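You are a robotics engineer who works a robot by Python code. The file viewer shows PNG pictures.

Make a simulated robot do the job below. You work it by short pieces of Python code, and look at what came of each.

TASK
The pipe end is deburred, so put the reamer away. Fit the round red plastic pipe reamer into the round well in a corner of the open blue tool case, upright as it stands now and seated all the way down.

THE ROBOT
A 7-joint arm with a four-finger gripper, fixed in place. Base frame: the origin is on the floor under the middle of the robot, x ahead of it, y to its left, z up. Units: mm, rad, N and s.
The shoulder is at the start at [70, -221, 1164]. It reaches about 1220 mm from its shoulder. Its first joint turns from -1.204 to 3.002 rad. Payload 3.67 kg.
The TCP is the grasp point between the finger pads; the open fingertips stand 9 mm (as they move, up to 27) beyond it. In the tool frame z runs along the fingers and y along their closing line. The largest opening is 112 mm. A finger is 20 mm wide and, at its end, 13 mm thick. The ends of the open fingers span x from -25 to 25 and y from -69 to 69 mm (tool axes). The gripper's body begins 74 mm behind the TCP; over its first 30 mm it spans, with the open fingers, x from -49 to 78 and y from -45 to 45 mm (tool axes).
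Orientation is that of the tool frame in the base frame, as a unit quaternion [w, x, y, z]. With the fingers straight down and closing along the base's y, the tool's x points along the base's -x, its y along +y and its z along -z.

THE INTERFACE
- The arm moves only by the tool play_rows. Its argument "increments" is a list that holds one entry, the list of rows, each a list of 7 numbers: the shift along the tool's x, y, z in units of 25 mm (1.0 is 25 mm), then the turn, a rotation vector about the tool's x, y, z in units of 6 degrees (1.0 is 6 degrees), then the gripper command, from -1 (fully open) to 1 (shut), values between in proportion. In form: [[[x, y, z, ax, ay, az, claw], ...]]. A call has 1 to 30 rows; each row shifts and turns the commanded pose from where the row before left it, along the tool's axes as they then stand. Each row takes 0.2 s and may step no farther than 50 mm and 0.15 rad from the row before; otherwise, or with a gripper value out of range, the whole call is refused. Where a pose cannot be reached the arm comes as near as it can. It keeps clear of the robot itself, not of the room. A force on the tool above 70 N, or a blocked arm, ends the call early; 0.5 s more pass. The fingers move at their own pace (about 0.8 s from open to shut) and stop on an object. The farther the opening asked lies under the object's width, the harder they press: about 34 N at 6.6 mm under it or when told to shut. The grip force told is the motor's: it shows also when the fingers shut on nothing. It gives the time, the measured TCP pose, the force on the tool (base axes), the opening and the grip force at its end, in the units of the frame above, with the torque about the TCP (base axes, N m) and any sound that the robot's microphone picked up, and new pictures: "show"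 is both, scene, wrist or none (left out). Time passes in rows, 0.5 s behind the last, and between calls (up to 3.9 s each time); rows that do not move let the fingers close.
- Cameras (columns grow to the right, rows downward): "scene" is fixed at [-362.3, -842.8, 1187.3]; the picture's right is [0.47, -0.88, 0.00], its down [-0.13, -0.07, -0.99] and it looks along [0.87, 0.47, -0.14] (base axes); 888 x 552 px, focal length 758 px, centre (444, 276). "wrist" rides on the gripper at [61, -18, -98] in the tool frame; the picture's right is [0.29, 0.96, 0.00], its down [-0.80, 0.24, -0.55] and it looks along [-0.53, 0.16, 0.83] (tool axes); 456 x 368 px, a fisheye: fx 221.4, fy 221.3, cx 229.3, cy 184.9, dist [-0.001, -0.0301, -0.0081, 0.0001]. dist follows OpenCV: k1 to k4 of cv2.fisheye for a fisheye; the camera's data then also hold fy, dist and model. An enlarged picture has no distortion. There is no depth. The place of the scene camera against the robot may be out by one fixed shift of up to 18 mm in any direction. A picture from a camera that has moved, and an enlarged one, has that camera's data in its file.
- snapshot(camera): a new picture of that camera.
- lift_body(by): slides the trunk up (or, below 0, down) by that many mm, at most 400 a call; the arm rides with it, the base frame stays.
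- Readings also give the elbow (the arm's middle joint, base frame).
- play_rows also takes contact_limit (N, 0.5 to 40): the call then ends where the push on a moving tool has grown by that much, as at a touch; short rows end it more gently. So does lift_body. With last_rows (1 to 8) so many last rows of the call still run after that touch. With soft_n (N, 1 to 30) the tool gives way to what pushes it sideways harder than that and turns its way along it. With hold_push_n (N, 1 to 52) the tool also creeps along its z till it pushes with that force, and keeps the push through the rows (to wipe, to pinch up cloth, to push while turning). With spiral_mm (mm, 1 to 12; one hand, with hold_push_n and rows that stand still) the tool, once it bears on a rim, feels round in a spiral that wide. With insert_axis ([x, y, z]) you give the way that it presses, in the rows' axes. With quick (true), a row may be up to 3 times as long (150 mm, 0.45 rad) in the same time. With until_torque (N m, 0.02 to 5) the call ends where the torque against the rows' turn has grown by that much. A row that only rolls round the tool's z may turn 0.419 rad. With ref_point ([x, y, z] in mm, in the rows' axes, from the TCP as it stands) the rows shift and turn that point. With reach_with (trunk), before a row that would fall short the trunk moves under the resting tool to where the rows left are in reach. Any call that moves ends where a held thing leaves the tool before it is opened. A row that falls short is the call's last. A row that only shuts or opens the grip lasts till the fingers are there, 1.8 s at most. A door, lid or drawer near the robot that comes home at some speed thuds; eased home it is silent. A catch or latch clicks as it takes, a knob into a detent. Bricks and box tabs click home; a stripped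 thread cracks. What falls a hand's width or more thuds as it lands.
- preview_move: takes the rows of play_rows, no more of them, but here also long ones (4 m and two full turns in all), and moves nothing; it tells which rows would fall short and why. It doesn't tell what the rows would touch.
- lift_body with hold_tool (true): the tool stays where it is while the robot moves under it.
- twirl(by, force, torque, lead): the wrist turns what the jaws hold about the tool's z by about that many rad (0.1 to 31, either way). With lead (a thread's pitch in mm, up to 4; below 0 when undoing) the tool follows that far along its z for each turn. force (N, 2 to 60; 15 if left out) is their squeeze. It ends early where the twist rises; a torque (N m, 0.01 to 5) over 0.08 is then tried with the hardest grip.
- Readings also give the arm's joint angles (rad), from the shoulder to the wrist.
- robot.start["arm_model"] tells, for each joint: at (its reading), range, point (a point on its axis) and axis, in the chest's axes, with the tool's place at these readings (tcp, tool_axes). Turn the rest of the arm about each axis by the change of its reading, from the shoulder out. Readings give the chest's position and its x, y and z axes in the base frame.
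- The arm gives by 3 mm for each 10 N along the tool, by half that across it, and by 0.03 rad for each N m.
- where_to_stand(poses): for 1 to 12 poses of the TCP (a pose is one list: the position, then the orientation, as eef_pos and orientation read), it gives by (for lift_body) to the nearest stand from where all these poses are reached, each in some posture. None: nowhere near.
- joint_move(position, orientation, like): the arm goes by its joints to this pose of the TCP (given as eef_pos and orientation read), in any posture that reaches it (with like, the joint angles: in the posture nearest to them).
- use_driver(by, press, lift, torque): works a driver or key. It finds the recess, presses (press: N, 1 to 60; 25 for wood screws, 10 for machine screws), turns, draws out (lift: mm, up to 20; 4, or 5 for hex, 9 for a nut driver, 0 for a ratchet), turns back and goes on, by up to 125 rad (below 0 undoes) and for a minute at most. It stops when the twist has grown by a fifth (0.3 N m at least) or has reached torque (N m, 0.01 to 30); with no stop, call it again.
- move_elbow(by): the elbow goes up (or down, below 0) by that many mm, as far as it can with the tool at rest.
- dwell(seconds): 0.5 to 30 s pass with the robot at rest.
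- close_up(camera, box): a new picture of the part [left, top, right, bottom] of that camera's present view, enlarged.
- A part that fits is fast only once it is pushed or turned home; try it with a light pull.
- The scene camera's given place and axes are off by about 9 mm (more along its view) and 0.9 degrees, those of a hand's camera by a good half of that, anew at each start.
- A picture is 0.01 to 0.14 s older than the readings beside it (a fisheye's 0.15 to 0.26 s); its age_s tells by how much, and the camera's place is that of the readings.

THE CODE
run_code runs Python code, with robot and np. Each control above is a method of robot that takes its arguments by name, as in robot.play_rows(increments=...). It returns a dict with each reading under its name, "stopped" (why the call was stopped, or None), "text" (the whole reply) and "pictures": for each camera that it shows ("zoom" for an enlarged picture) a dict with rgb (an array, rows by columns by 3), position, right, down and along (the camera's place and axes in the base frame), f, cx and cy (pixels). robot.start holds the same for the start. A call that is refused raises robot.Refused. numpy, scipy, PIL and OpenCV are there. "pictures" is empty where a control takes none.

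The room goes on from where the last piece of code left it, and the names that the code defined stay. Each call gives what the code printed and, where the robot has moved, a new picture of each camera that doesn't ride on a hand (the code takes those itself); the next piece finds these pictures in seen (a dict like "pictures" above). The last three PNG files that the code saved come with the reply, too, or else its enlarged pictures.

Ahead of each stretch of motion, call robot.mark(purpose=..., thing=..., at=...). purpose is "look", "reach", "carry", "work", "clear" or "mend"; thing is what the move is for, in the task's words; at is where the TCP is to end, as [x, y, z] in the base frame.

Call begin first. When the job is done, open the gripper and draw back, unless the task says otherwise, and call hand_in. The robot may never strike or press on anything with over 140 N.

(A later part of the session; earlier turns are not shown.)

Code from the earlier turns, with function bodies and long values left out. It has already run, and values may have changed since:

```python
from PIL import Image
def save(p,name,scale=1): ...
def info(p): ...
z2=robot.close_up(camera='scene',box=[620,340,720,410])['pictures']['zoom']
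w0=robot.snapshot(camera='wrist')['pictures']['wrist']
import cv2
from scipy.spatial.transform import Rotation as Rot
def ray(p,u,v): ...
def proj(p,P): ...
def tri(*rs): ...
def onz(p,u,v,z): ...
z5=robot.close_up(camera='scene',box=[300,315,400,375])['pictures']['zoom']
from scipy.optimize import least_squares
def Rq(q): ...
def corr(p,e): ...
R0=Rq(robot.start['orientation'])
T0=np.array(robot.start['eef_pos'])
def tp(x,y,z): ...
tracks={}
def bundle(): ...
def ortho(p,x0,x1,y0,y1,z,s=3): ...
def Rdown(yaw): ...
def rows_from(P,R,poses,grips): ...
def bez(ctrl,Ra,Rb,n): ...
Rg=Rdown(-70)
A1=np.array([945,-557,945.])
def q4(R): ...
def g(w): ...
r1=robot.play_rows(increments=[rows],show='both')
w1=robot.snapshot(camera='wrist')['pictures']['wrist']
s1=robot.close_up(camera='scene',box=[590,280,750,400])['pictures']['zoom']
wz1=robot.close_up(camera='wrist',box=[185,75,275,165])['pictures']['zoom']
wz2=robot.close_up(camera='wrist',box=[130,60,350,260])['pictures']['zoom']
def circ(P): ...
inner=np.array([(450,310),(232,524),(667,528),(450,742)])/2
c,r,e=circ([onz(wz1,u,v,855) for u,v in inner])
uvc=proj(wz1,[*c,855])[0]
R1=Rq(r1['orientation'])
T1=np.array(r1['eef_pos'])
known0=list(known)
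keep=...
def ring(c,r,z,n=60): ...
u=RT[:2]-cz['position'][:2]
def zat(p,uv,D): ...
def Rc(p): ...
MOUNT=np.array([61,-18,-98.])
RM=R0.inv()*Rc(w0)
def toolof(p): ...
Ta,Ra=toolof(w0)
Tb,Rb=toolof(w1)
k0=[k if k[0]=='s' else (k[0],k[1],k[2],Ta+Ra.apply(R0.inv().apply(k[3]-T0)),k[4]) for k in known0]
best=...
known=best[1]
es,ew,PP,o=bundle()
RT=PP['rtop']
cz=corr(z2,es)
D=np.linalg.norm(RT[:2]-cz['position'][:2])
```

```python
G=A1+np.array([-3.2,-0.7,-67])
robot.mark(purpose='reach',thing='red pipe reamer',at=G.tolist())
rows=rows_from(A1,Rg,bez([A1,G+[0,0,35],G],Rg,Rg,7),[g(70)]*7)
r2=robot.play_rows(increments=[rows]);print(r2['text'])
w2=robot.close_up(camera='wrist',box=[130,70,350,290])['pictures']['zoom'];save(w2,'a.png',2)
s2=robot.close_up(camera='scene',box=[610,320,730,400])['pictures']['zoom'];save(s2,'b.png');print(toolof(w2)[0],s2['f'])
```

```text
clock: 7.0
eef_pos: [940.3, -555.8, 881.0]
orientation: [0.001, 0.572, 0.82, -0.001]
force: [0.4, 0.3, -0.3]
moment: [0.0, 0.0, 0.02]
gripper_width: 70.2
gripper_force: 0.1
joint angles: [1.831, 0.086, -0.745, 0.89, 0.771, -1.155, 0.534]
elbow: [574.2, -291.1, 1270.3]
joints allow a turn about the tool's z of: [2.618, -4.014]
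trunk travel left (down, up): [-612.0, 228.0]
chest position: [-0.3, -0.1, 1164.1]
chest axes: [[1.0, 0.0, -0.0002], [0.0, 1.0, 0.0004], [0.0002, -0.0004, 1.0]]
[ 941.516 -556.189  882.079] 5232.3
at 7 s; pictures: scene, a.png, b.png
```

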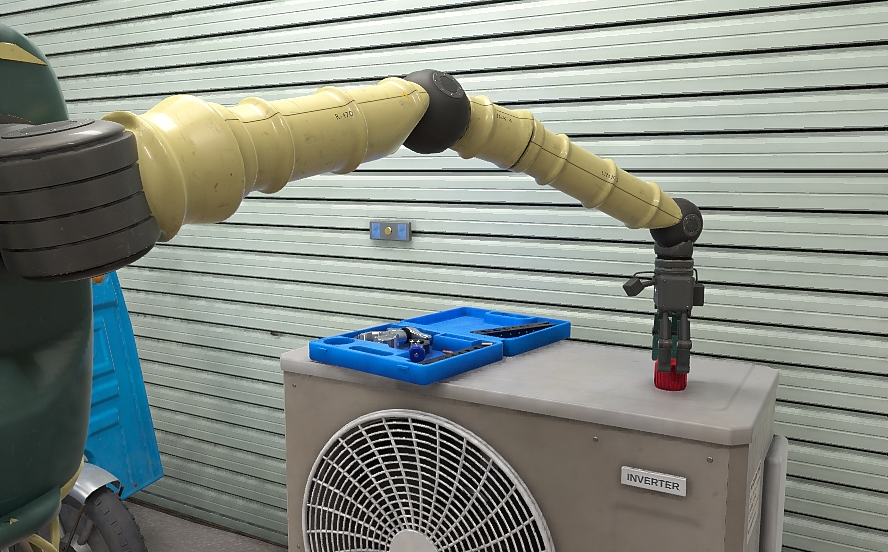

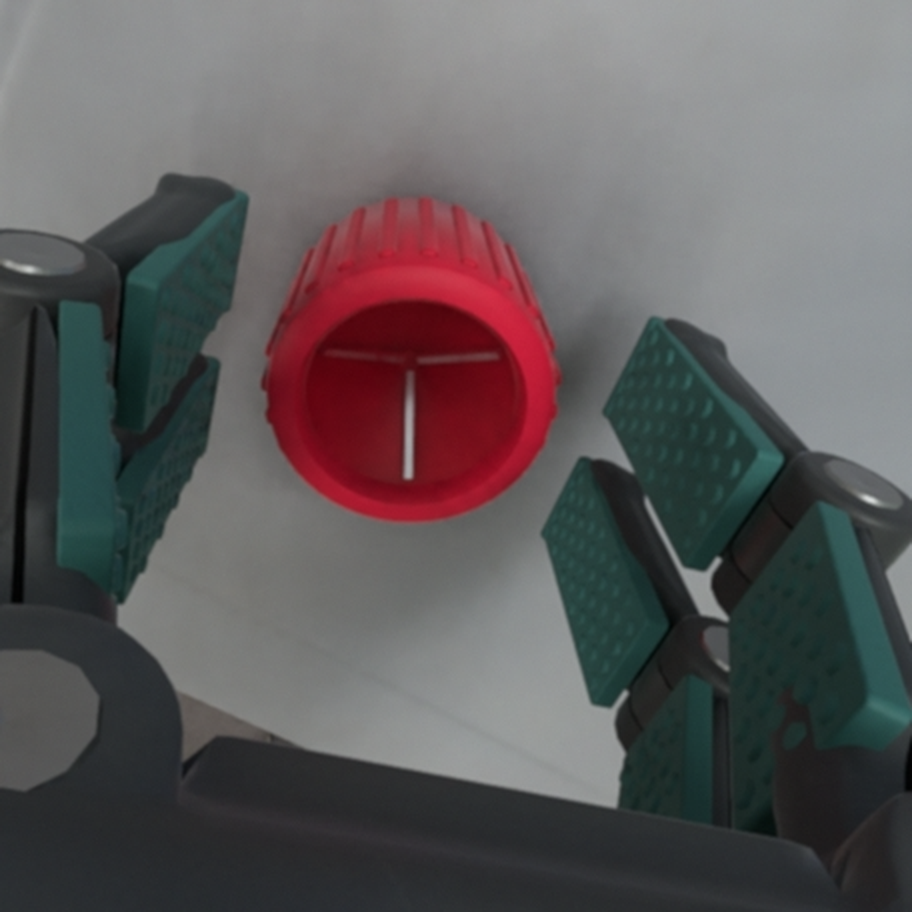

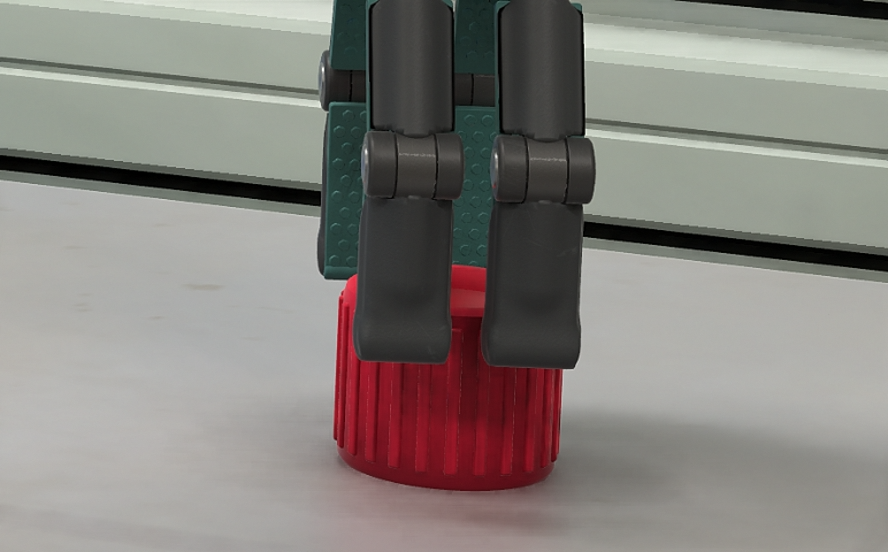

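```python
def intool(p):
    T,R=toolof(p);q=corr(p,ew);q['position']=R.inv().apply(q['position']-T)
    for k in('right','down','along'): q[k]=R.inv().apply(q[k])
    return q
wt=intool(w2)
print(circ([onz(corr(wz1,ew),u,v,RT[2]) for u,v in inner]))
for z in (14,16,18): print(z,circ([onz(wt,u/2,v/2,z) for u,v in [(412,299),(298,400),(526,402),(412,503)]]))
for L in (22,23,24): print(L,[onz(wt,u/2,v/2,L)[:2] for u,v in [(248,195),(232,305),(220,362),(208,442),(651,318),(602,412),(579,458),(541,531)]])
```

```text
(array([ 943.294, -558.58 ]), np.float64(20.453549894578135), array([ 0.059, -0.055, -0.056,  0.052]))
14 (array([-0.054, -0.646]), np.float64(19.754383248146326), array([ 0.081, -0.075, -0.075,  0.068]))
16 (array([-1.084, -0.329]), np.float64(20.10680877119243), array([ 0.083, -0.076, -0.076,  0.069]))
18 (array([-2.114, -0.013]), np.float64(20.45923429423854), array([ 0.084, -0.078, -0.078,  0.071]))
22 [array([ 24.847, -35.135]), array([  6.284, -34.668]), array([ -4.865, -35.03 ]), array([-22.158, -34.708]), array([24.76 , 34.637]), array([ 5.651, 34.487]), array([-4.831, 34.584]), array([-23.476,  34.461])]
23 [array([ 24.573, -35.274]), array([  5.856, -34.804]), array([ -5.386, -35.168]), array([-22.822, -34.844]), array([24.486, 35.079]), array([ 5.218, 34.927]), array([-5.352, 35.025]), array([-24.152,  34.901])]
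24 [array([ 24.3  , -35.414]), array([  5.428, -34.939]), array([ -5.907, -35.307]), array([-23.487, -34.98 ]), array([24.212, 35.52 ]), array([ 4.785, 35.367]), array([-5.872, 35.466]), array([-24.828,  35.341])]
at 7 s; pictures: none, as the robot has not moved
```

```python
G2=G+Rg.apply([-1.2,0,2.0])
robot.mark(purpose='reach',thing='red pipe reamer',at=G2.tolist())
r3=robot.play_rows(increments=[[[-1.2/25,0,2/25,0,0,0,g(62)],[0,0,0,0,0,0,1]]]);print(r3['text'])
w3=robot.close_up(camera='wrist',box=[130,70,350,290])['pictures']['zoom'];save(w3,'a.png',2)
s3=robot.close_up(camera='scene',box=[610,320,730,400])['pictures']['zoom'];save(s3,'b.png');print(toolof(w3)[0])
```

```text
clock: 8.0
eef_pos: [939.8, -556.9, 878.0]
orientation: [0.0, 0.572, 0.82, -0.001]
force: [-0.9, -1.0, 1.9]
moment: [0.0, -0.01, 0.0]
gripper_width: 51.9
gripper_force: 33.9
joint angles: [1.826, 0.091, -0.745, 0.88, 0.77, -1.159, 0.538]
elbow: [576.8, -292.3, 1266.5]
joints allow a turn about the tool's z of: [2.618, -4.014]
trunk travel left (down, up): [-612.0, 228.0]
chest position: [-0.4, -0.1, 1164.1]
chest axes: [[1.0, 0.0, -0.0002], [0.0, 1.0, 0.0004], [0.0002, -0.0004, 1.0]]
[ 941.922 -559.32   878.99 ]
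at 8 s; pictures: scene, a.png, b.png
```

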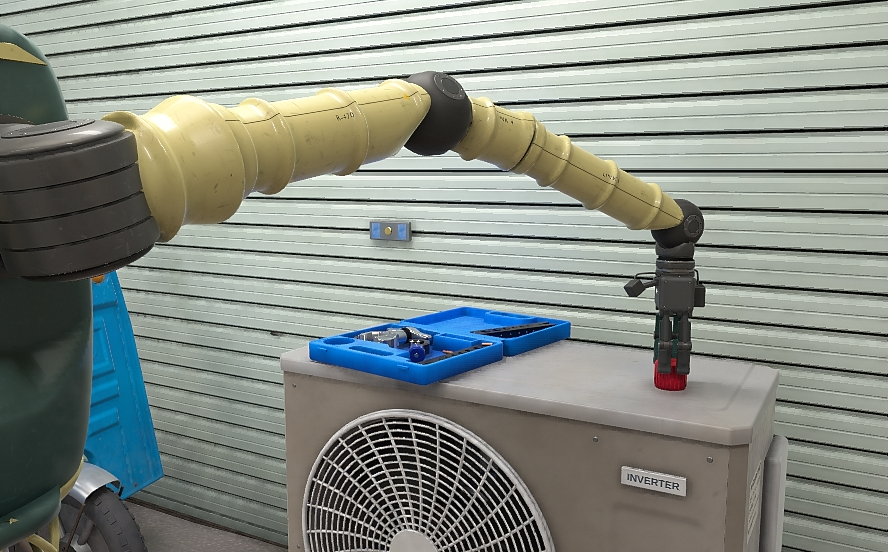

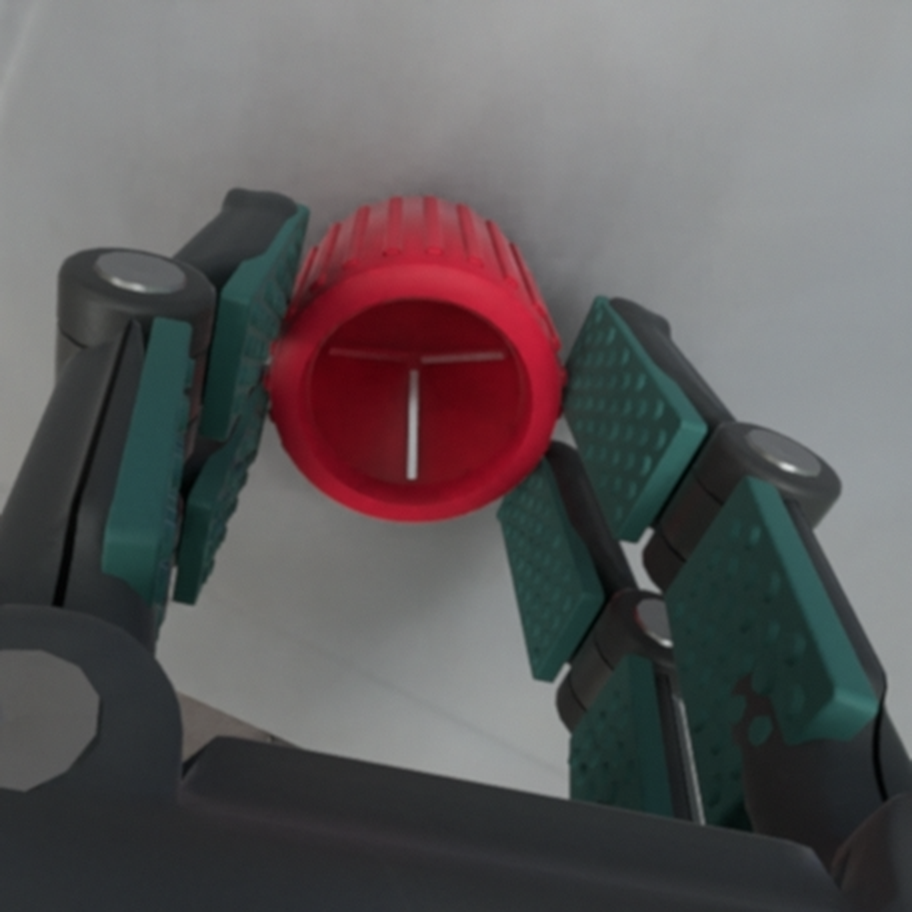

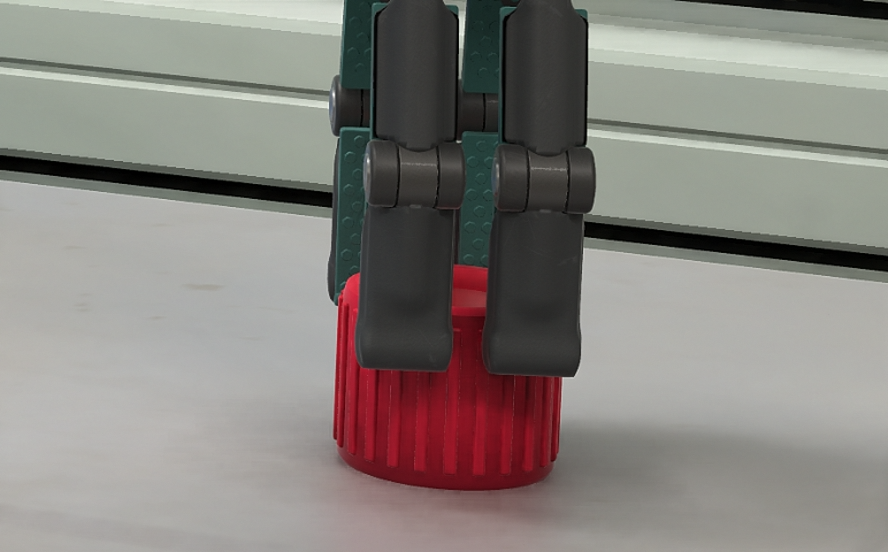

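```python
W=onz(corr(z5,es),347,241,855);print('well',W)
H=np.array([W[0]+22,W[1]-39,962.])
path=bez([G2,G2+[0,0,130],G2+[-10,60,130],H+[30,-160,35],H],Rg,Rg,26)
rows=rows_from(G2,Rg,path,[1]*26)
print(np.array([p for p,_ in path])[::2],max(np.linalg.norm(r[:3]) for r in rows)*25)
pv=robot.preview_move(increments=[rows])['text'];print(pv)
if 'every row' in pv:
    robot.mark(purpose='carry',thing='red pipe reamer',at=H.tolist())
    r4=robot.play_rows(increments=[rows]);print(r4['text'])
    w4=robot.close_up(camera='wrist',box=[130,20,340,230])['pictures']['zoom'];save(w4,'a.png',2)
    s4=robot.close_up(camera='scene',box=[280,275,420,375])['pictures']['zoom'];save(s4,'b.png');print(toolof(w4)[0])
```

```text
well [824.716  59.45  855.   ]
[[ 942.209 -558.816  878.845]
 [ 942.041 -557.801  900.228]
 [ 940.432 -547.85   938.052]
 [ 934.186 -508.74   972.799]
 [ 924.378 -447.101  988.409]
 [ 913.109 -376.48   993.584]
 [ 901.165 -302.115  993.546]
 [ 889.113 -227.825  990.483]
 [ 877.497 -157.215  985.525]
 [ 866.872  -93.848  979.402]
 [ 857.829  -41.269  972.788]
 [ 851.026   -2.967  966.646]
 [ 847.228   17.714  962.59 ]] 37.88753051143898
every row is in reach
clock: 10.4
eef_pos: [920.0, -444.6, 989.2]
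orientation: [0.002, 0.572, 0.82, -0.001]
force: [-1.1, -0.7, -1.4]
moment: [0.01, -0.01, 0.0]
gripper_width: 0.0
gripper_force: 24.0
joint angles: [2.032, -0.122, -0.752, 1.15, 0.784, -1.173, 0.553]
elbow: [547.4, -185.0, 1372.9]
joints allow a turn about the tool's z of: [2.618, -4.363]
trunk travel left (down, up): [-613.0, 227.0]
chest position: [0.6, -0.9, 1165.0]
chest axes: [[1.0, -0.0003, -0.0006], [0.0003, 1.0, 0.0013], [0.0006, -0.0013, 1.0]]
heard: thud
stopped in row 10: the held thing left the tool; the commanded pose is now the measured one
[ 921.984 -444.121  990.221]
at 10 s; pictures: scene, a.png, b.png
```

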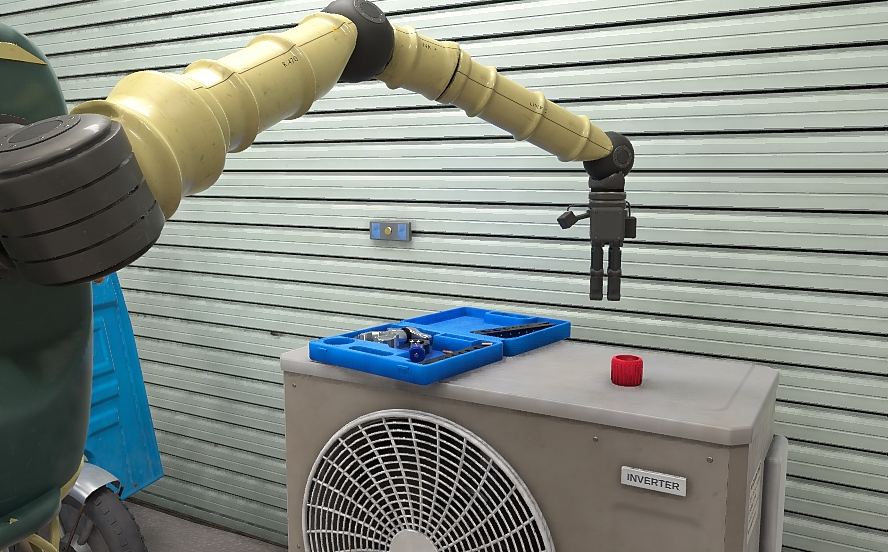

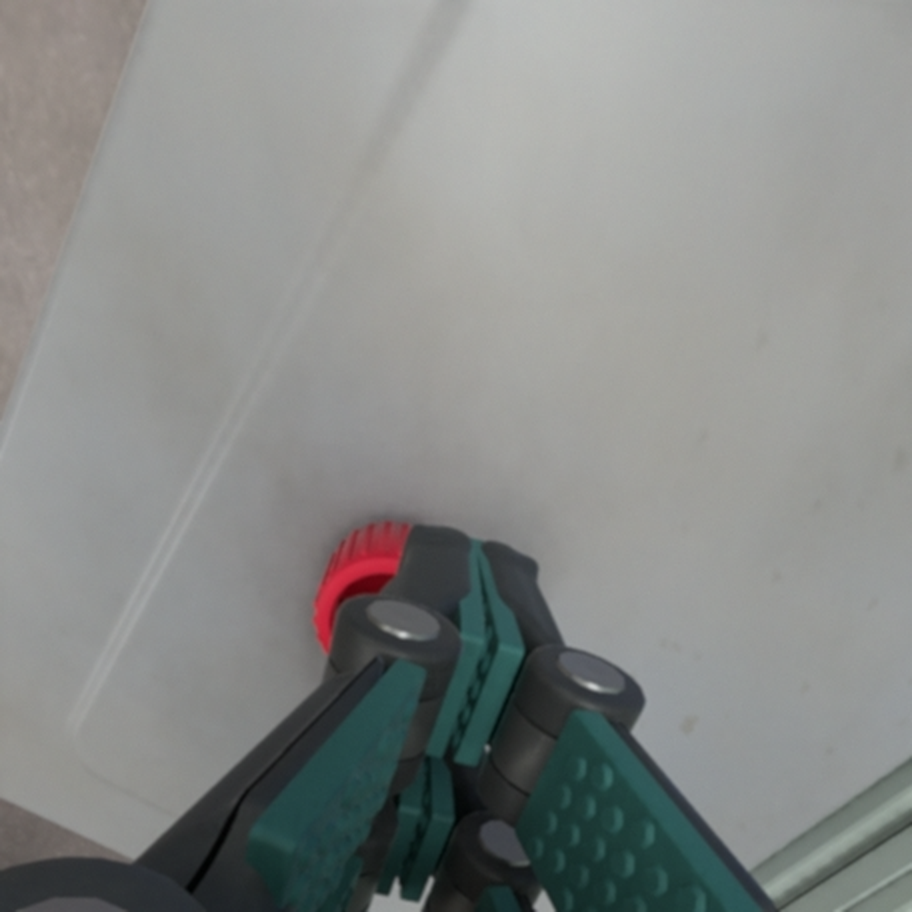

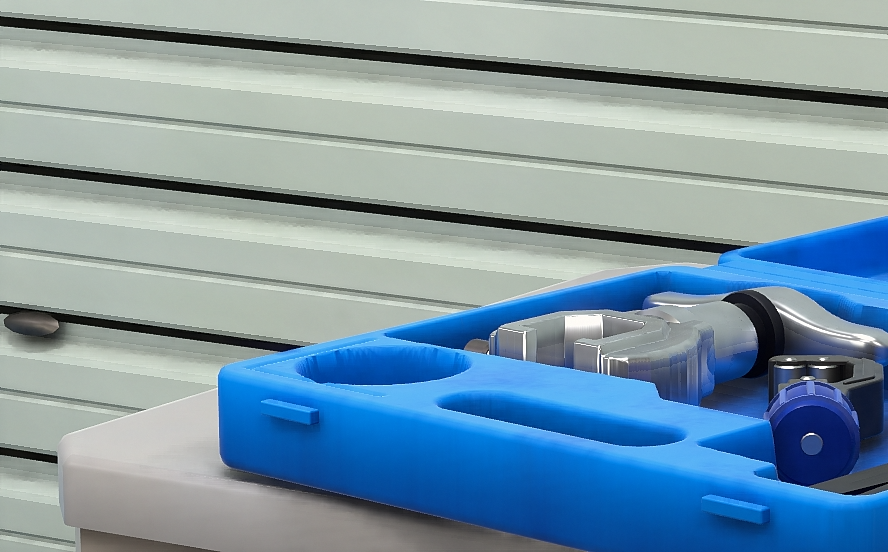

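```python
s5=robot.close_up(camera='scene',box=[577,336,677,406])['pictures']['zoom'];save(s5,'a.png');print(info(s5))
w5=robot.close_up(camera='wrist',box=[185,120,275,210])['pictures']['zoom'];save(w5,'b.png',2)
# pad tilt in the earlier grip: corners on the plane x=+25 of the tool
def onx(p,u,v,x):
    o,d=ray(p,u,v);return o+d*(x-o[0])/d[0]
print('free',[onx(intool(w2),u/2,v/2,x) for u,v,x in [(248,195,25),(158,283,25),(651,318,25),(760,455,25),(602,412,5),(688,565,5),(541,531,-25),(592,703,-25)]])
print('grip',[onx(intool(w3),u/2,v/2,x) for u,v,x in [(310,208,25),(245,305,25),(597,296,25),(686,428,25),(562,385,5),(622,538,5),(498,512,-25),(535,678,-25)]])
```

```text
{'position': array([-362.3, -842.8, 1187.3]), 'right': array([ 0.475, -0.88 ,  0.   ]), 'down': array([-0.128, -0.069, -0.989]), 'along': array([ 0.871,  0.47 , -0.145]), 'f': 5979.8, 'cx': -999.1, 'cy': -473.1, 'age_s': 0.109}
free [array([ 25.   , -35.057,  21.439]), array([ 25. , -36.8, -21.4]), array([25.   , 34.251, 21.126]), array([ 25.   ,  35.764, -22.319]), array([ 5.   , 35.149, 23.503]), array([  5.   ,  38.073, -19.486]), array([-25.   ,  35.453,  24.254]), array([-25.   ,  37.238, -20.079])]
grip [array([ 25.   , -25.522,  24.69 ]), array([ 25.   , -27.493, -20.768]), array([25.   , 25.003, 24.411]), array([ 25.   ,  26.436, -20.507]), array([ 5.   , 28.393, 30.835]), array([  5.   ,  28.662, -16.933]), array([-25.   ,  26.124,  27.278]), array([-25.   ,  27.812, -17.381])]
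at 10 s; pictures: a.png, b.png
```

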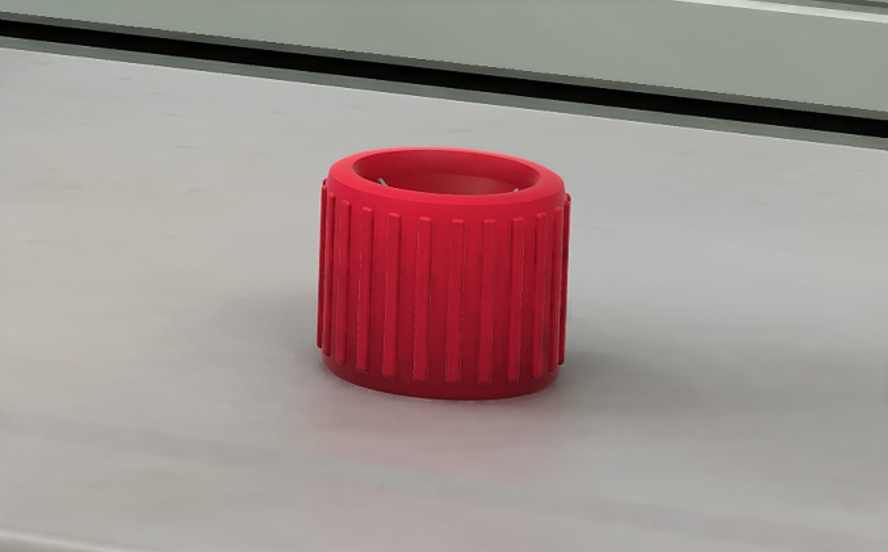

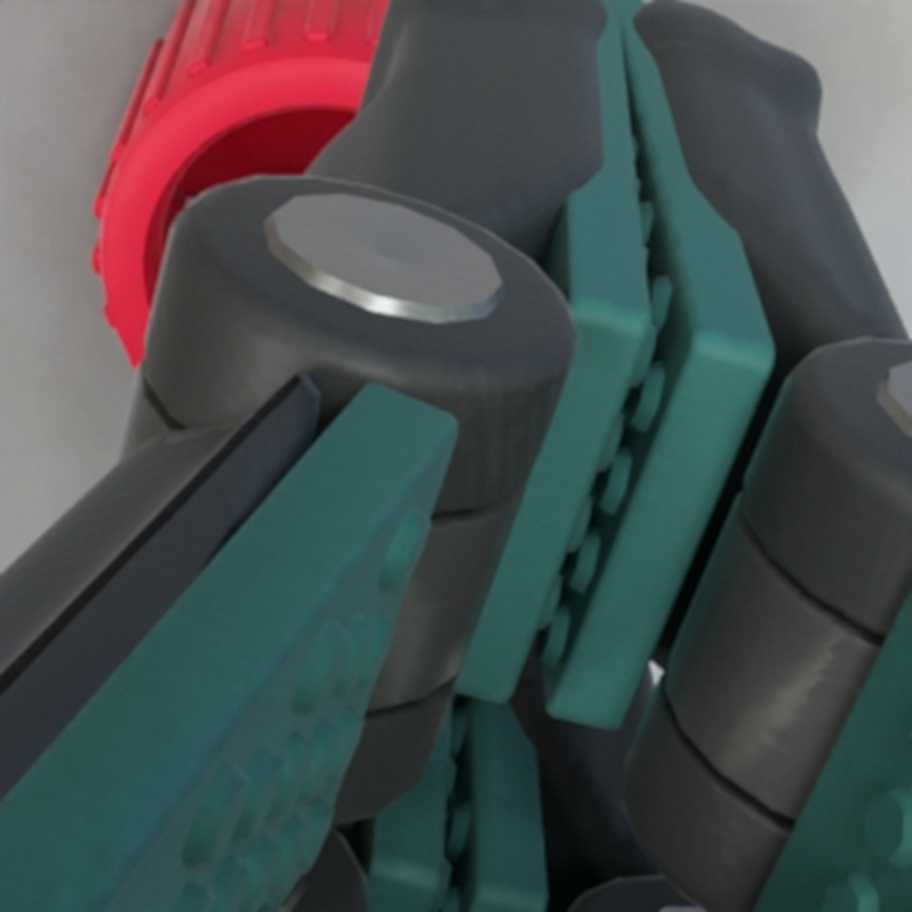

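```python
P5=onz(corr(s5,es),446.5,172,RT[2]);print(P5)
q=corr(w5,ew)
pts=np.array([onz(q,u/2,v/2,RT[2]) for u,v in [(355,108),(300,107),(240,125),(190,165),(158,220),(146,280)]])
f=least_squares(lambda c:np.linalg.norm(pts[:,:2]-c,axis=1)-20.45,P5[:2]);print(f.x,f.fun)
for r,p in((r1,w1),(r2,w2),(r3,w3),(r4,w5)): print(toolof(p)[0]-r['eef_pos'])
```

```text
[ 932.618 -485.409  864.33 ]
[ 932.021 -485.358] [ 0.062  0.064  0.052 -0.152 -0.194  0.271]
[ 2.686 -0.451  2.521]
[ 1.216 -0.389  1.079]
[ 2.122 -2.42   0.99 ]
[1.984 0.479 1.021]
at 10 s; pictures: none, as the robot has not moved
```

```python
C=np.array([922,-444.7,990.3]);RC=Rq(r4['orientation'])
G3=np.array([931.2,-485.4,865.5])
robot.mark(purpose='mend',thing='red pipe reamer',at=G3.tolist())
path=bez([C,G3+[0,0,120],G3+[0,0,95],G3+[0,0,70],G3],RC,Rg,12)
print(np.array([p for p,_ in path]))
r5=robot.play_rows(increments=[rows_from(C,RC,path,[g(74)]*12)]);print(r5['text'])
w6=robot.close_up(camera='wrist',box=[130,70,350,290])['pictures']['zoom'];save(w6,'a.png',2)
s6=robot.close_up(camera='scene',box=[567,316,687,396])['pictures']['zoom'];save(s6,'b.png');print(toolof(w6)[0])
```

```text
[[ 922.635 -447.509  989.922]
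 [ 924.369 -455.18   988.327]
 [ 926.846 -466.138  983.845]
 [ 929.261 -476.821  973.514]
 [ 930.582 -482.666  957.441]
 [ 931.037 -484.679  939.293]
 [ 931.165 -485.243  921.023]
 [ 931.194 -485.374  903.769]
 [ 931.199 -485.397  888.564]
 [ 931.2   -485.4    876.434]
 [ 931.2   -485.4    868.404]
 [ 931.2   -485.4    865.5  ]]
clock: 13.2
eef_pos: [927.8, -484.3, 865.4]
orientation: [0.001, 0.572, 0.82, 0.0]
force: [-0.2, 0.8, 0.9]
moment: [-0.01, -0.02, 0.04]
gripper_width: 74.0
gripper_force: 0.2
joint angles: [1.874, -0.03, -0.712, 1.058, 0.801, -1.07, 0.534]
elbow: [574.8, -229.0, 1293.4]
joints allow a turn about the tool's z of: [2.618, -4.189]
trunk travel left (down, up): [-613.0, 227.0]
chest position: [0.3, -0.7, 1164.9]
chest axes: [[1.0, 0.0, -0.0003], [0.0, 1.0, 0.0004], [0.0003, -0.0004, 1.0]]
[ 930.336 -484.54   866.913]
at 13 s; pictures: scene, a.png, b.png
```

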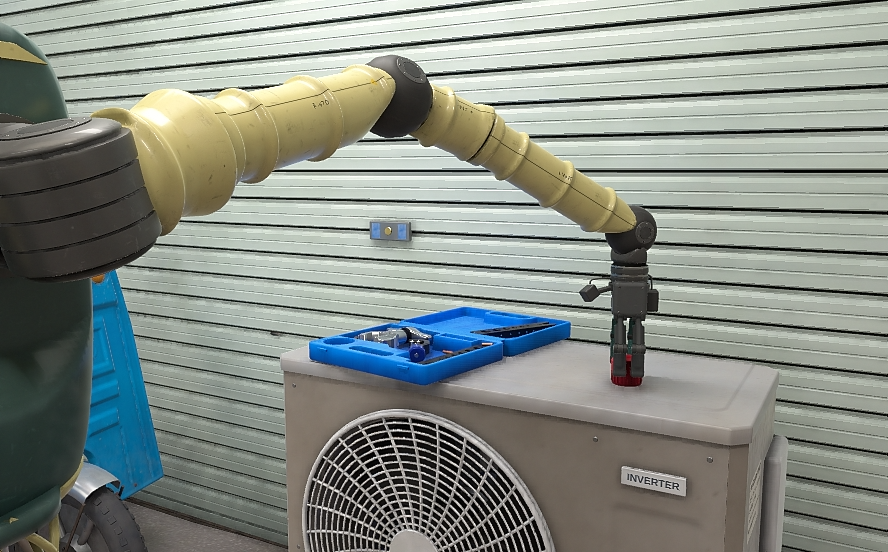

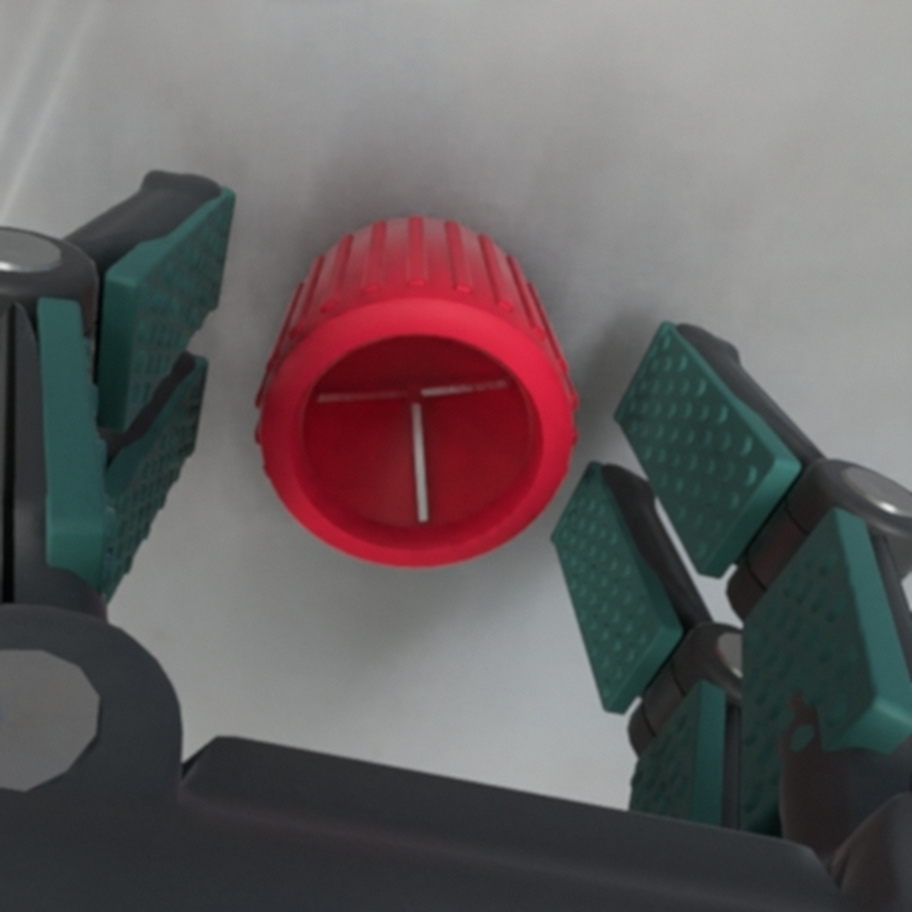

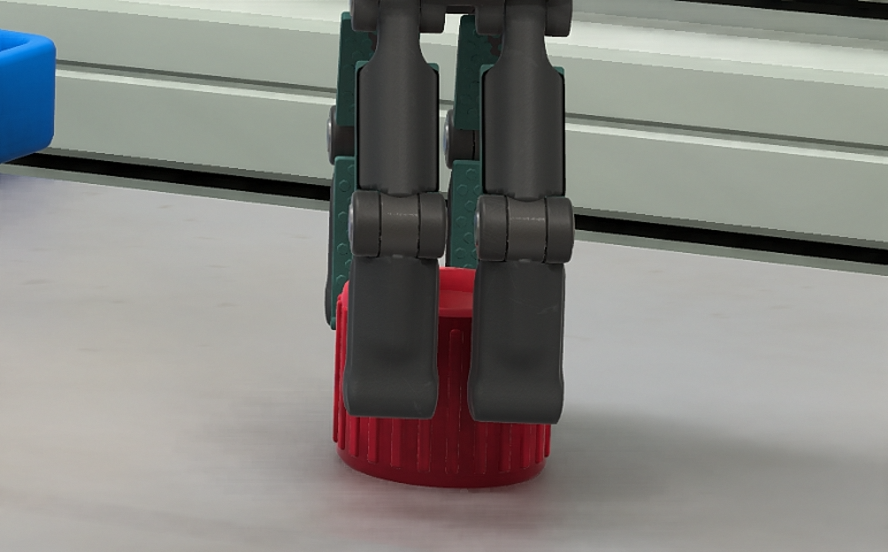

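```python
for z in (1,3,5): print(z,circ([onz(intool(w6),u/2,v/2,z) for u,v in [(417,334),(292,437),(543,437),(417,548)]]))
robot.mark(purpose='mend',thing='red pipe reamer',at=G3.tolist())
r6=robot.play_rows(increments=[[[-1/25,0.5/25,0,0,0,0,g(62)],[0,0,0,0,0,0,1],[0,0,0,0,0,0,1]]]);print(r6['text'])
G4=G3+Rg.apply([-1,.5,0])
w7=robot.close_up(camera='wrist',box=[130,70,350,290])['pictures']['zoom'];save(w7,'a.png',2)
s7=robot.close_up(camera='scene',box=[567,316,687,396])['pictures']['zoom'];save(s7,'b.png');print(toolof(w7)[0])
```

```text
1 (array([-0.186,  0.279]), np.float64(19.794057886625822), array([-0.06 ,  0.053,  0.052, -0.046]))
3 (array([-1.354,  0.656]), np.float64(20.193513522377877), array([-0.061,  0.054,  0.054, -0.047]))
5 (array([-2.522,  1.032]), np.float64(20.592969158129925), array([-0.062,  0.055,  0.055, -0.048]))
clock: 15.0
eef_pos: [930.5, -485.5, 866.4]
orientation: [0.001, 0.572, 0.82, -0.001]
force: [0.6, 0.9, 3.0]
mean force: [-0.07, 0.47, 1.28]
moment: [-0.05, 0.0, 0.0]
gripper_width: 51.1
gripper_force: 34.0
joint angles: [1.871, -0.026, -0.714, 1.047, 0.798, -1.077, 0.538]
elbow: [573.9, -233.2, 1293.6]
joints allow a turn about the tool's z of: [2.618, -4.189]
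trunk travel left (down, up): [-613.0, 227.0]
chest position: [0.0, -0.5, 1164.9]
chest axes: [[1.0, 0.0, 0.0], [0.0, 1.0, 0.0002], [0.0, -0.0002, 1.0]]
[ 931.737 -485.336  868.072]
at 15 s; pictures: scene, a.png, b.png
```

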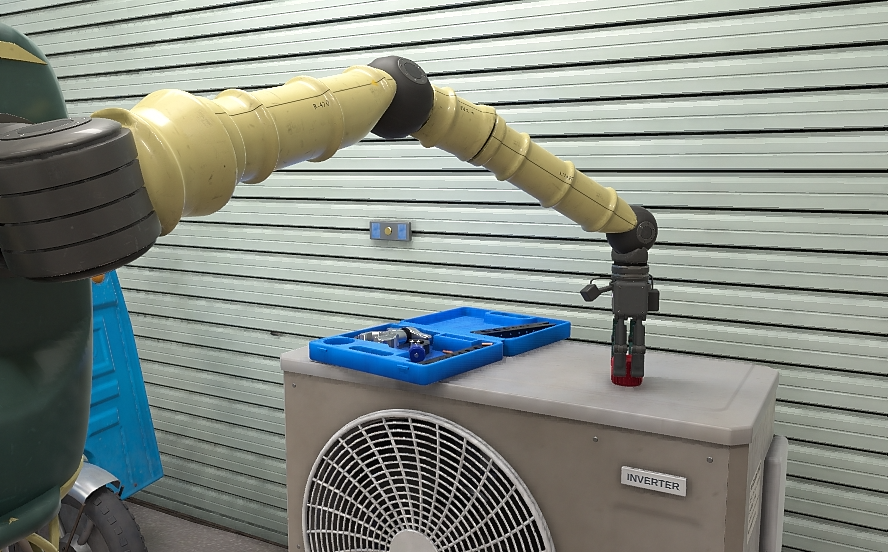

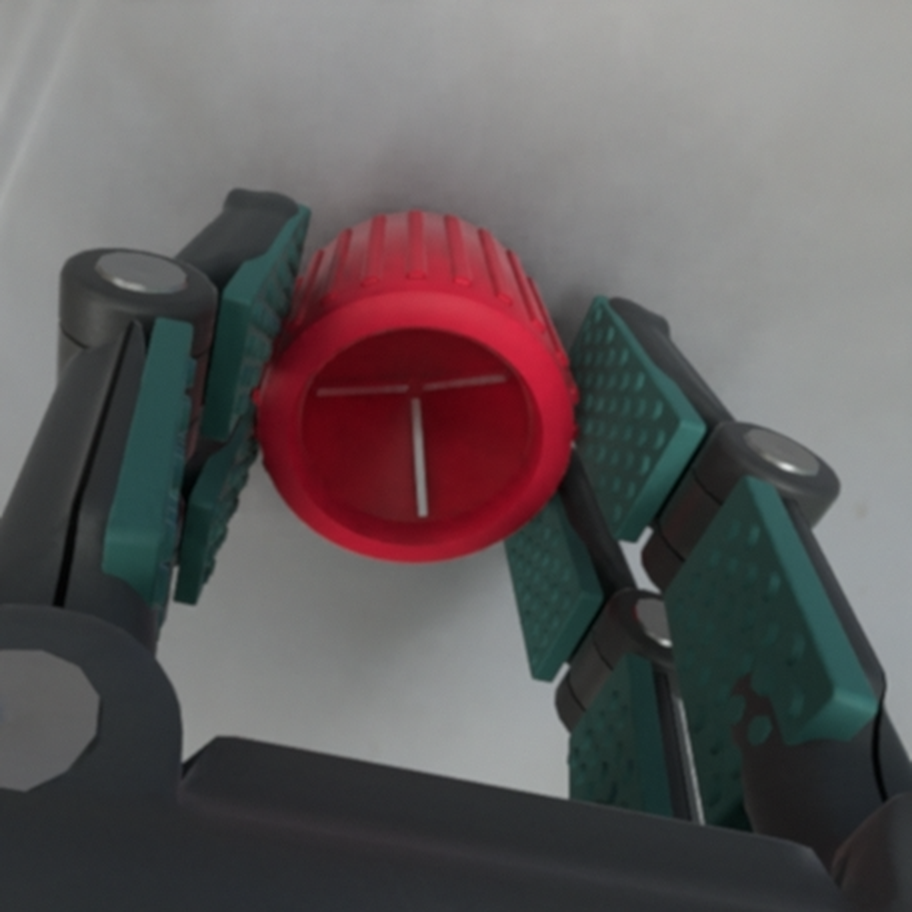

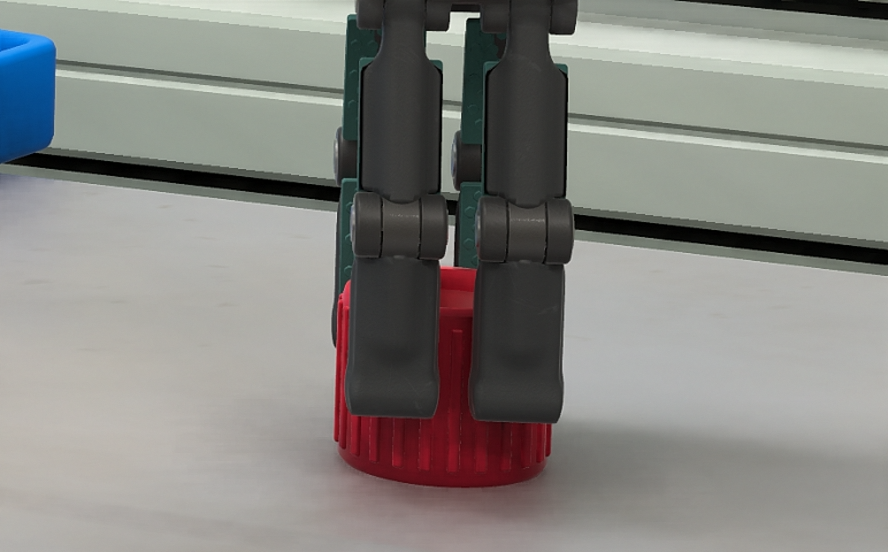

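```python
L1=G4+[0,0,25]
robot.mark(purpose='carry',thing='red pipe reamer',at=L1.tolist())
r7=robot.play_rows(increments=[rows_from(G4,Rg,bez([G4,L1],Rg,Rg,4),[1]*4)]);print(r7['text'])
w8=robot.close_up(camera='wrist',box=[130,70,350,290])['pictures']['zoom'];save(w8,'a.png',2)
s8=robot.close_up(camera='scene',box=[567,316,687,396])['pictures']['zoom'];save(s8,'b.png')
def redm(p):
    a=p['rgb'].astype(int);m=(a[...,0]>1.6*a[...,1])&(a[...,0]>50);v,u=np.nonzero(m);return m.sum(),u.mean(),v.mean(),v.min(),v.max()
print(redm(w7),redm(w8))
```

```text
clock: 16.2
eef_pos: [930.3, -484.1, 890.1]
orientation: [0.0, 0.572, 0.82, 0.0]
force: [0.5, -0.4, -0.9]
moment: [-0.01, -0.01, 0.01]
gripper_width: 51.1
gripper_force: 34.2
joint angles: [1.897, -0.035, -0.73, 1.058, 0.799, -1.103, 0.536]
elbow: [572.5, -227.4, 1304.6]
joints allow a turn about the tool's z of: [2.618, -4.189]
trunk travel left (down, up): [-613.0, 227.0]
chest position: [0.3, -0.6, 1163.9]
chest axes: [[1.0, 0.0, -0.0002], [0.0, 1.0, 0.0006], [0.0002, -0.0006, 1.0]]
(np.int64(21321), np.float64(208.37315322921063), np.float64(196.829417006707), np.int64(105), np.int64(281)) (np.int64(21411), np.float64(208.20905142216617), np.float64(196.30942039138762), np.int64(105), np.int64(281))
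at 16 s; pictures: scene, a.png, b.png
```

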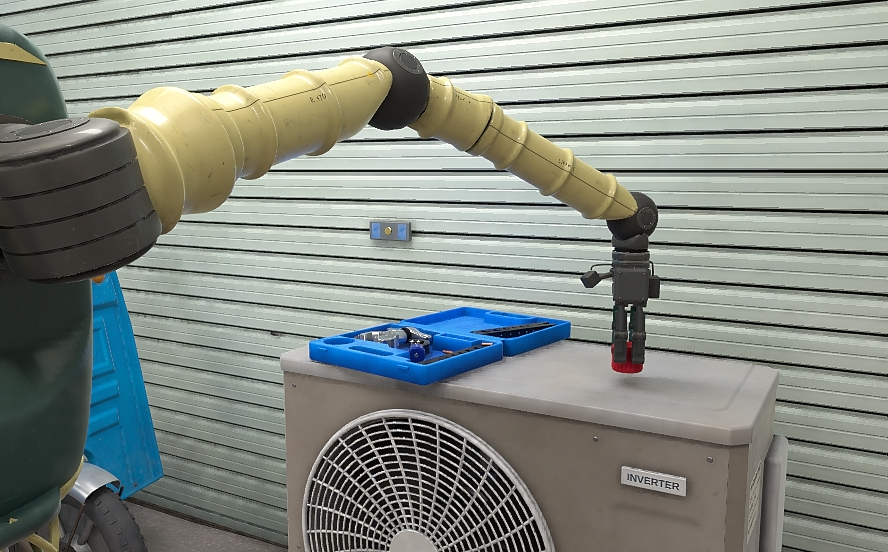

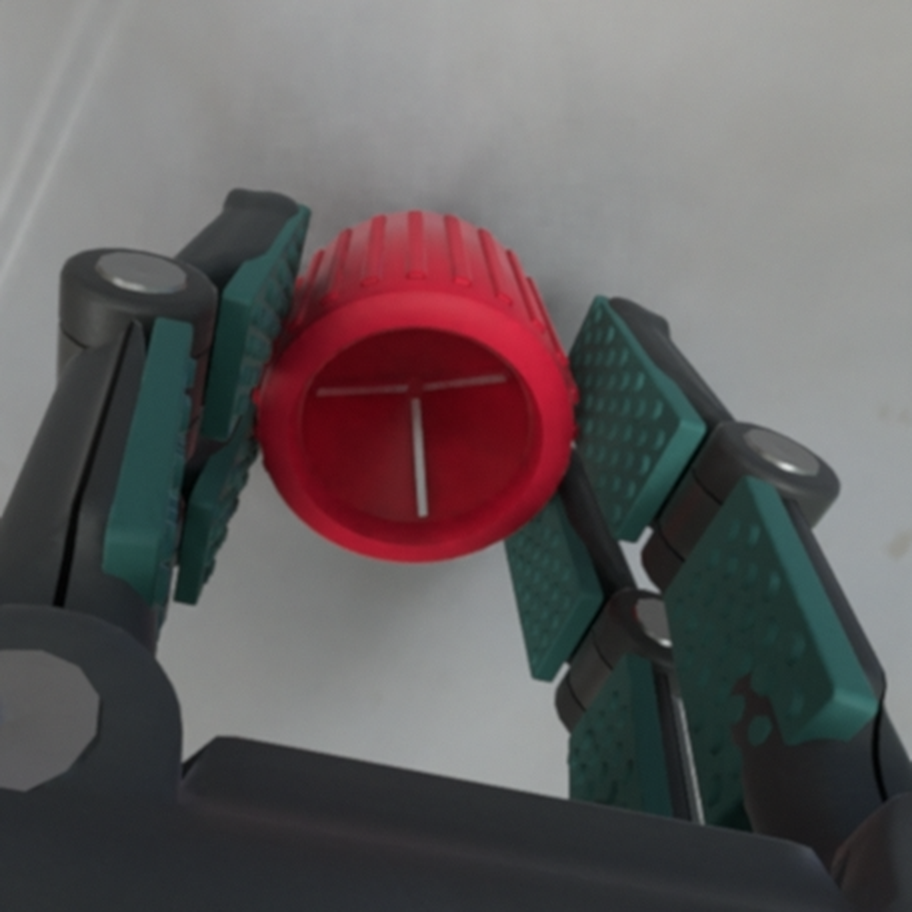

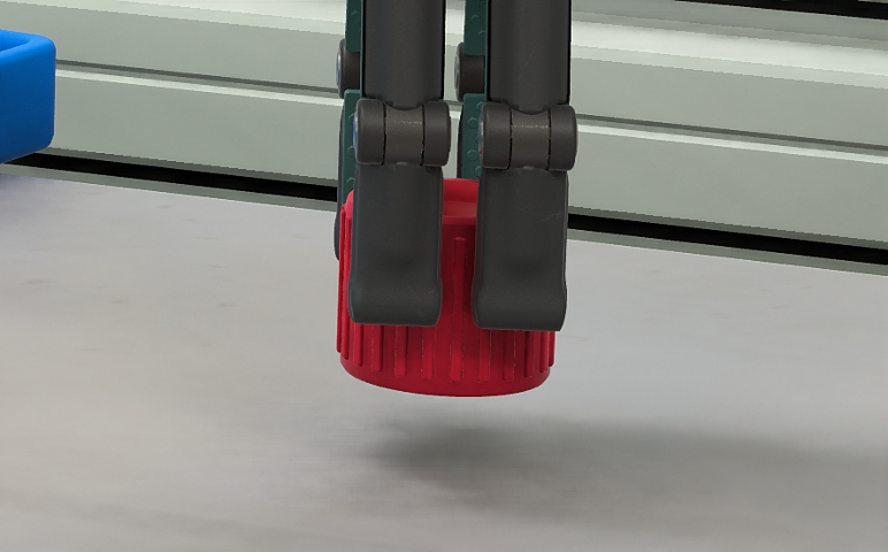

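```python
H=np.array([W[0]+21,W[1]-37,945.])
path=bez([L1,L1+[0,10,65],L1+[-15,90,70],H+[30,-150,8],H],Rg,Rg,26)
rows=rows_from(L1,Rg,path,[1]*26)
print(np.array([p for p,_ in path])[::2],max(np.linalg.norm(r[:3]) for r in rows)*25)
pv=robot.preview_move(increments=[rows])['text'];print(pv)
if 'every row' in pv:
    robot.mark(purpose='carry',thing='red pipe reamer',at=H.tolist())
    r8=robot.play_rows(increments=[rows]);print(r8['text'])
    w9=robot.close_up(camera='wrist',box=[130,20,340,230])['pictures']['zoom'];save(w9,'a.png',2)
    s9=robot.close_up(camera='scene',box=[280,275,420,375])['pictures']['zoom'];save(s9,'b.png');print(toolof(w9)[0])
    print(redm(robot.close_up(camera='wrist',box=[130,70,350,290])['pictures']['zoom']))
```

```text
[[ 932.004 -485.775  892.805]
 [ 931.398 -479.93   909.311]
 [ 927.832 -456.388  930.553]
 [ 921.104 -414.846  943.577]
 [ 912.588 -362.904  950.05 ]
 [ 903.008 -304.791  952.795]
 [ 892.86  -243.71   953.336]
 [ 882.59  -182.651  952.57 ]
 [ 872.636 -124.549  951.079]
 [ 863.456  -72.322  949.277]
 [ 855.56   -28.875  947.487]
 [ 849.554    2.905  946.002]
 [ 846.173   20.159  945.122]] 31.145710262980845
every row is in reach
clock: 21.7
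eef_pos: [844.4, 23.3, 944.4]
orientation: [0.001, 0.572, 0.82, 0.0]
force: [0.6, -0.3, 0.3]
moment: [0.01, 0.03, -0.03]
gripper_width: 51.1
gripper_force: 33.9
joint angles: [2.26, -0.229, 0.208, 1.401, -0.026, -0.838, 1.543]
elbow: [481.9, -93.6, 1458.4]
joints allow a turn about the tool's z of: [0.524, -5.236]
trunk travel left (down, up): [-613.0, 227.0]
chest position: [0.3, -0.2, 1164.4]
chest axes: [[1.0, 0.0, -0.0002], [0.0, 1.0, 0.0002], [0.0002, -0.0002, 1.0]]
[846.049  24.074 943.381]
(np.int64(21520), np.float64(208.30776022304832), np.float64(196.06059479553903), np.int64(105), np.int64(281))
at 22 s; pictures: scene, a.png, b.png
```

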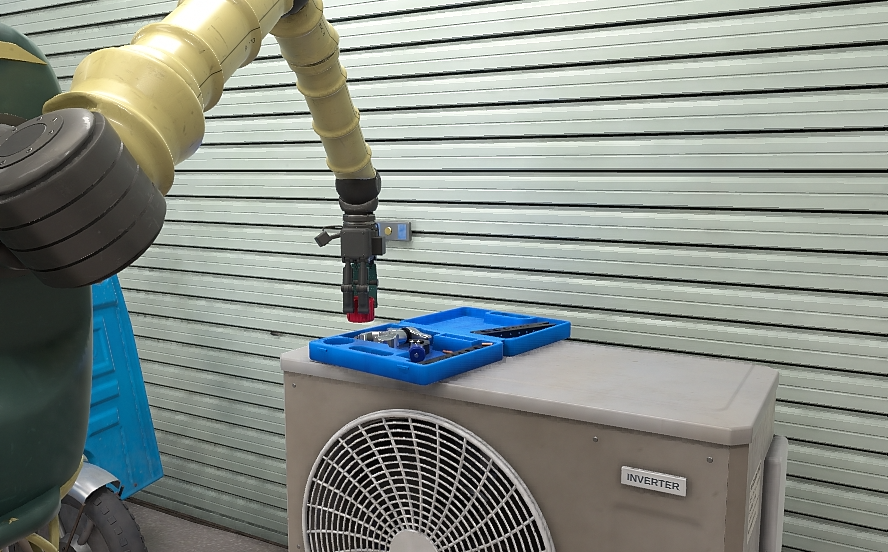

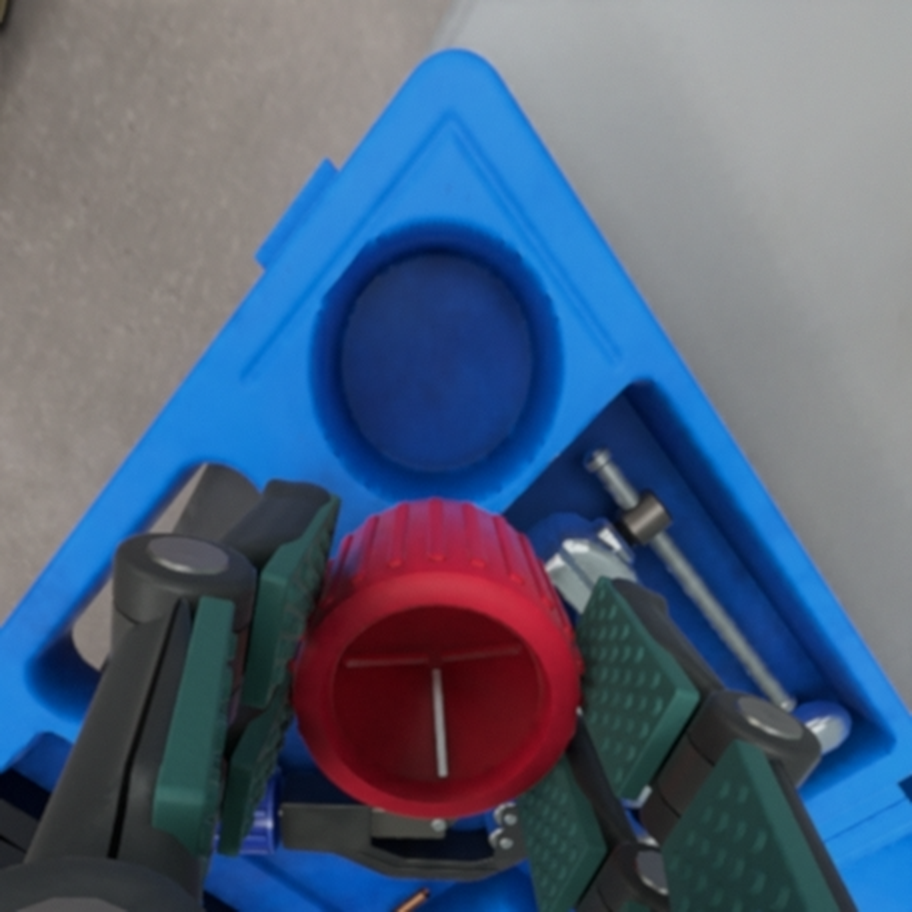

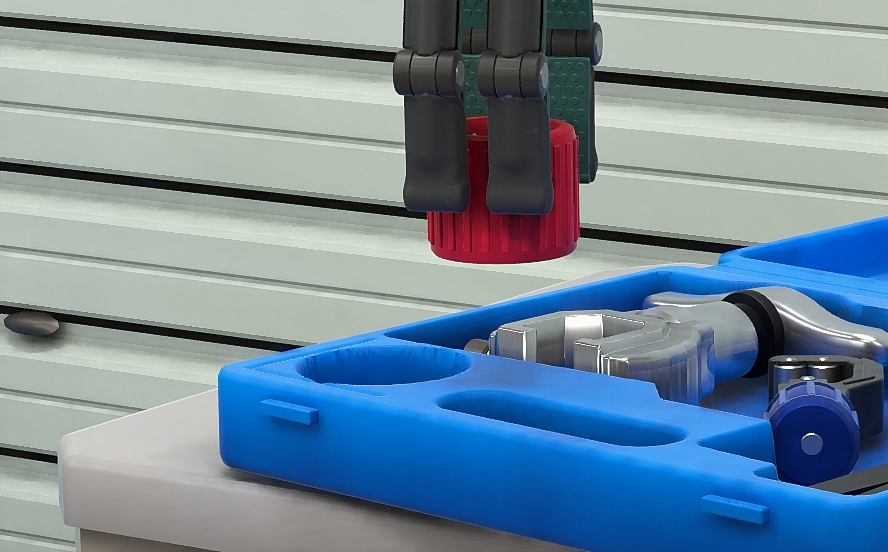

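```python
w10=robot.close_up(camera='wrist',box=[175,25,290,140])['pictures']['zoom'];save(w10,'a.png',2)
q9=corr(w9,ew)
rim=np.array([(435,216),(308,362),(565,362),(345,268),(530,272),(335,455),(535,460)])/2
flo=np.array([(436,252),(341,362),(533,362),(436,472)])/2
for z in (850,855,860): print(z,circ([onz(q9,u,v,z) for u,v in rim]))
for z in (818,822,826): print(z,circ([onz(q9,u,v,z) for u,v in flo]))
c,r,_=circ([onz(q9,u,v,855) for u,v in rim])
print(tri(ray(q9,*proj(q9,[*c,855])[0]),ray(corr(z5,es),347,241)))
im=ortho(corr(w10,ew),780,880,10,110,855,8);Image.fromarray(im).save('b.png')
T9=toolof(w9)[0];cs=corr(s9,es)
im=np.ascontiguousarray(s9['rgb']).astype('uint8').copy()
for P in (ring(T9,26,T9[2]-47.5),ring(T9,26,T9[2]-4),ring(c,r,855)):
    for u,v in proj(cs,P): cv2.circle(im,(int(round(u)),int(round(v))),1,(255,255,0),-1)
Image.fromarray(im[80:480,200:700]).resize((1000,800),Image.LANCZOS).save('c.png')
```

```text
850 (array([820.603,  58.728]), np.float64(32.33026675598707), array([ 0.783,  0.177,  0.132, -0.334, -0.829, -0.21 ,  0.257]))
855 (array([820.295,  59.068]), np.float64(31.486134530582536), array([ 0.763,  0.173,  0.129, -0.326, -0.807, -0.205,  0.25 ]))
860 (array([819.986,  59.408]), np.float64(30.642002305165107), array([ 0.742,  0.168,  0.125, -0.317, -0.786, -0.199,  0.243]))
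818 (array([820.971,  58.954]), np.float64(28.13117875799229), array([-0.023,  0.022,  0.021, -0.02 ]))
822 (array([820.753,  59.183]), np.float64(27.627712505191084), array([-0.023,  0.021,  0.021, -0.019]))
826 (array([820.535,  59.412]), np.float64(27.124246252349), array([-0.022,  0.021,  0.02 , -0.019]))
(array([821.017,  58.139, 855.725]), [1.2123055798082778, 1.2123055798081757])
at 22 s; pictures: a.png, b.png, c.png
```

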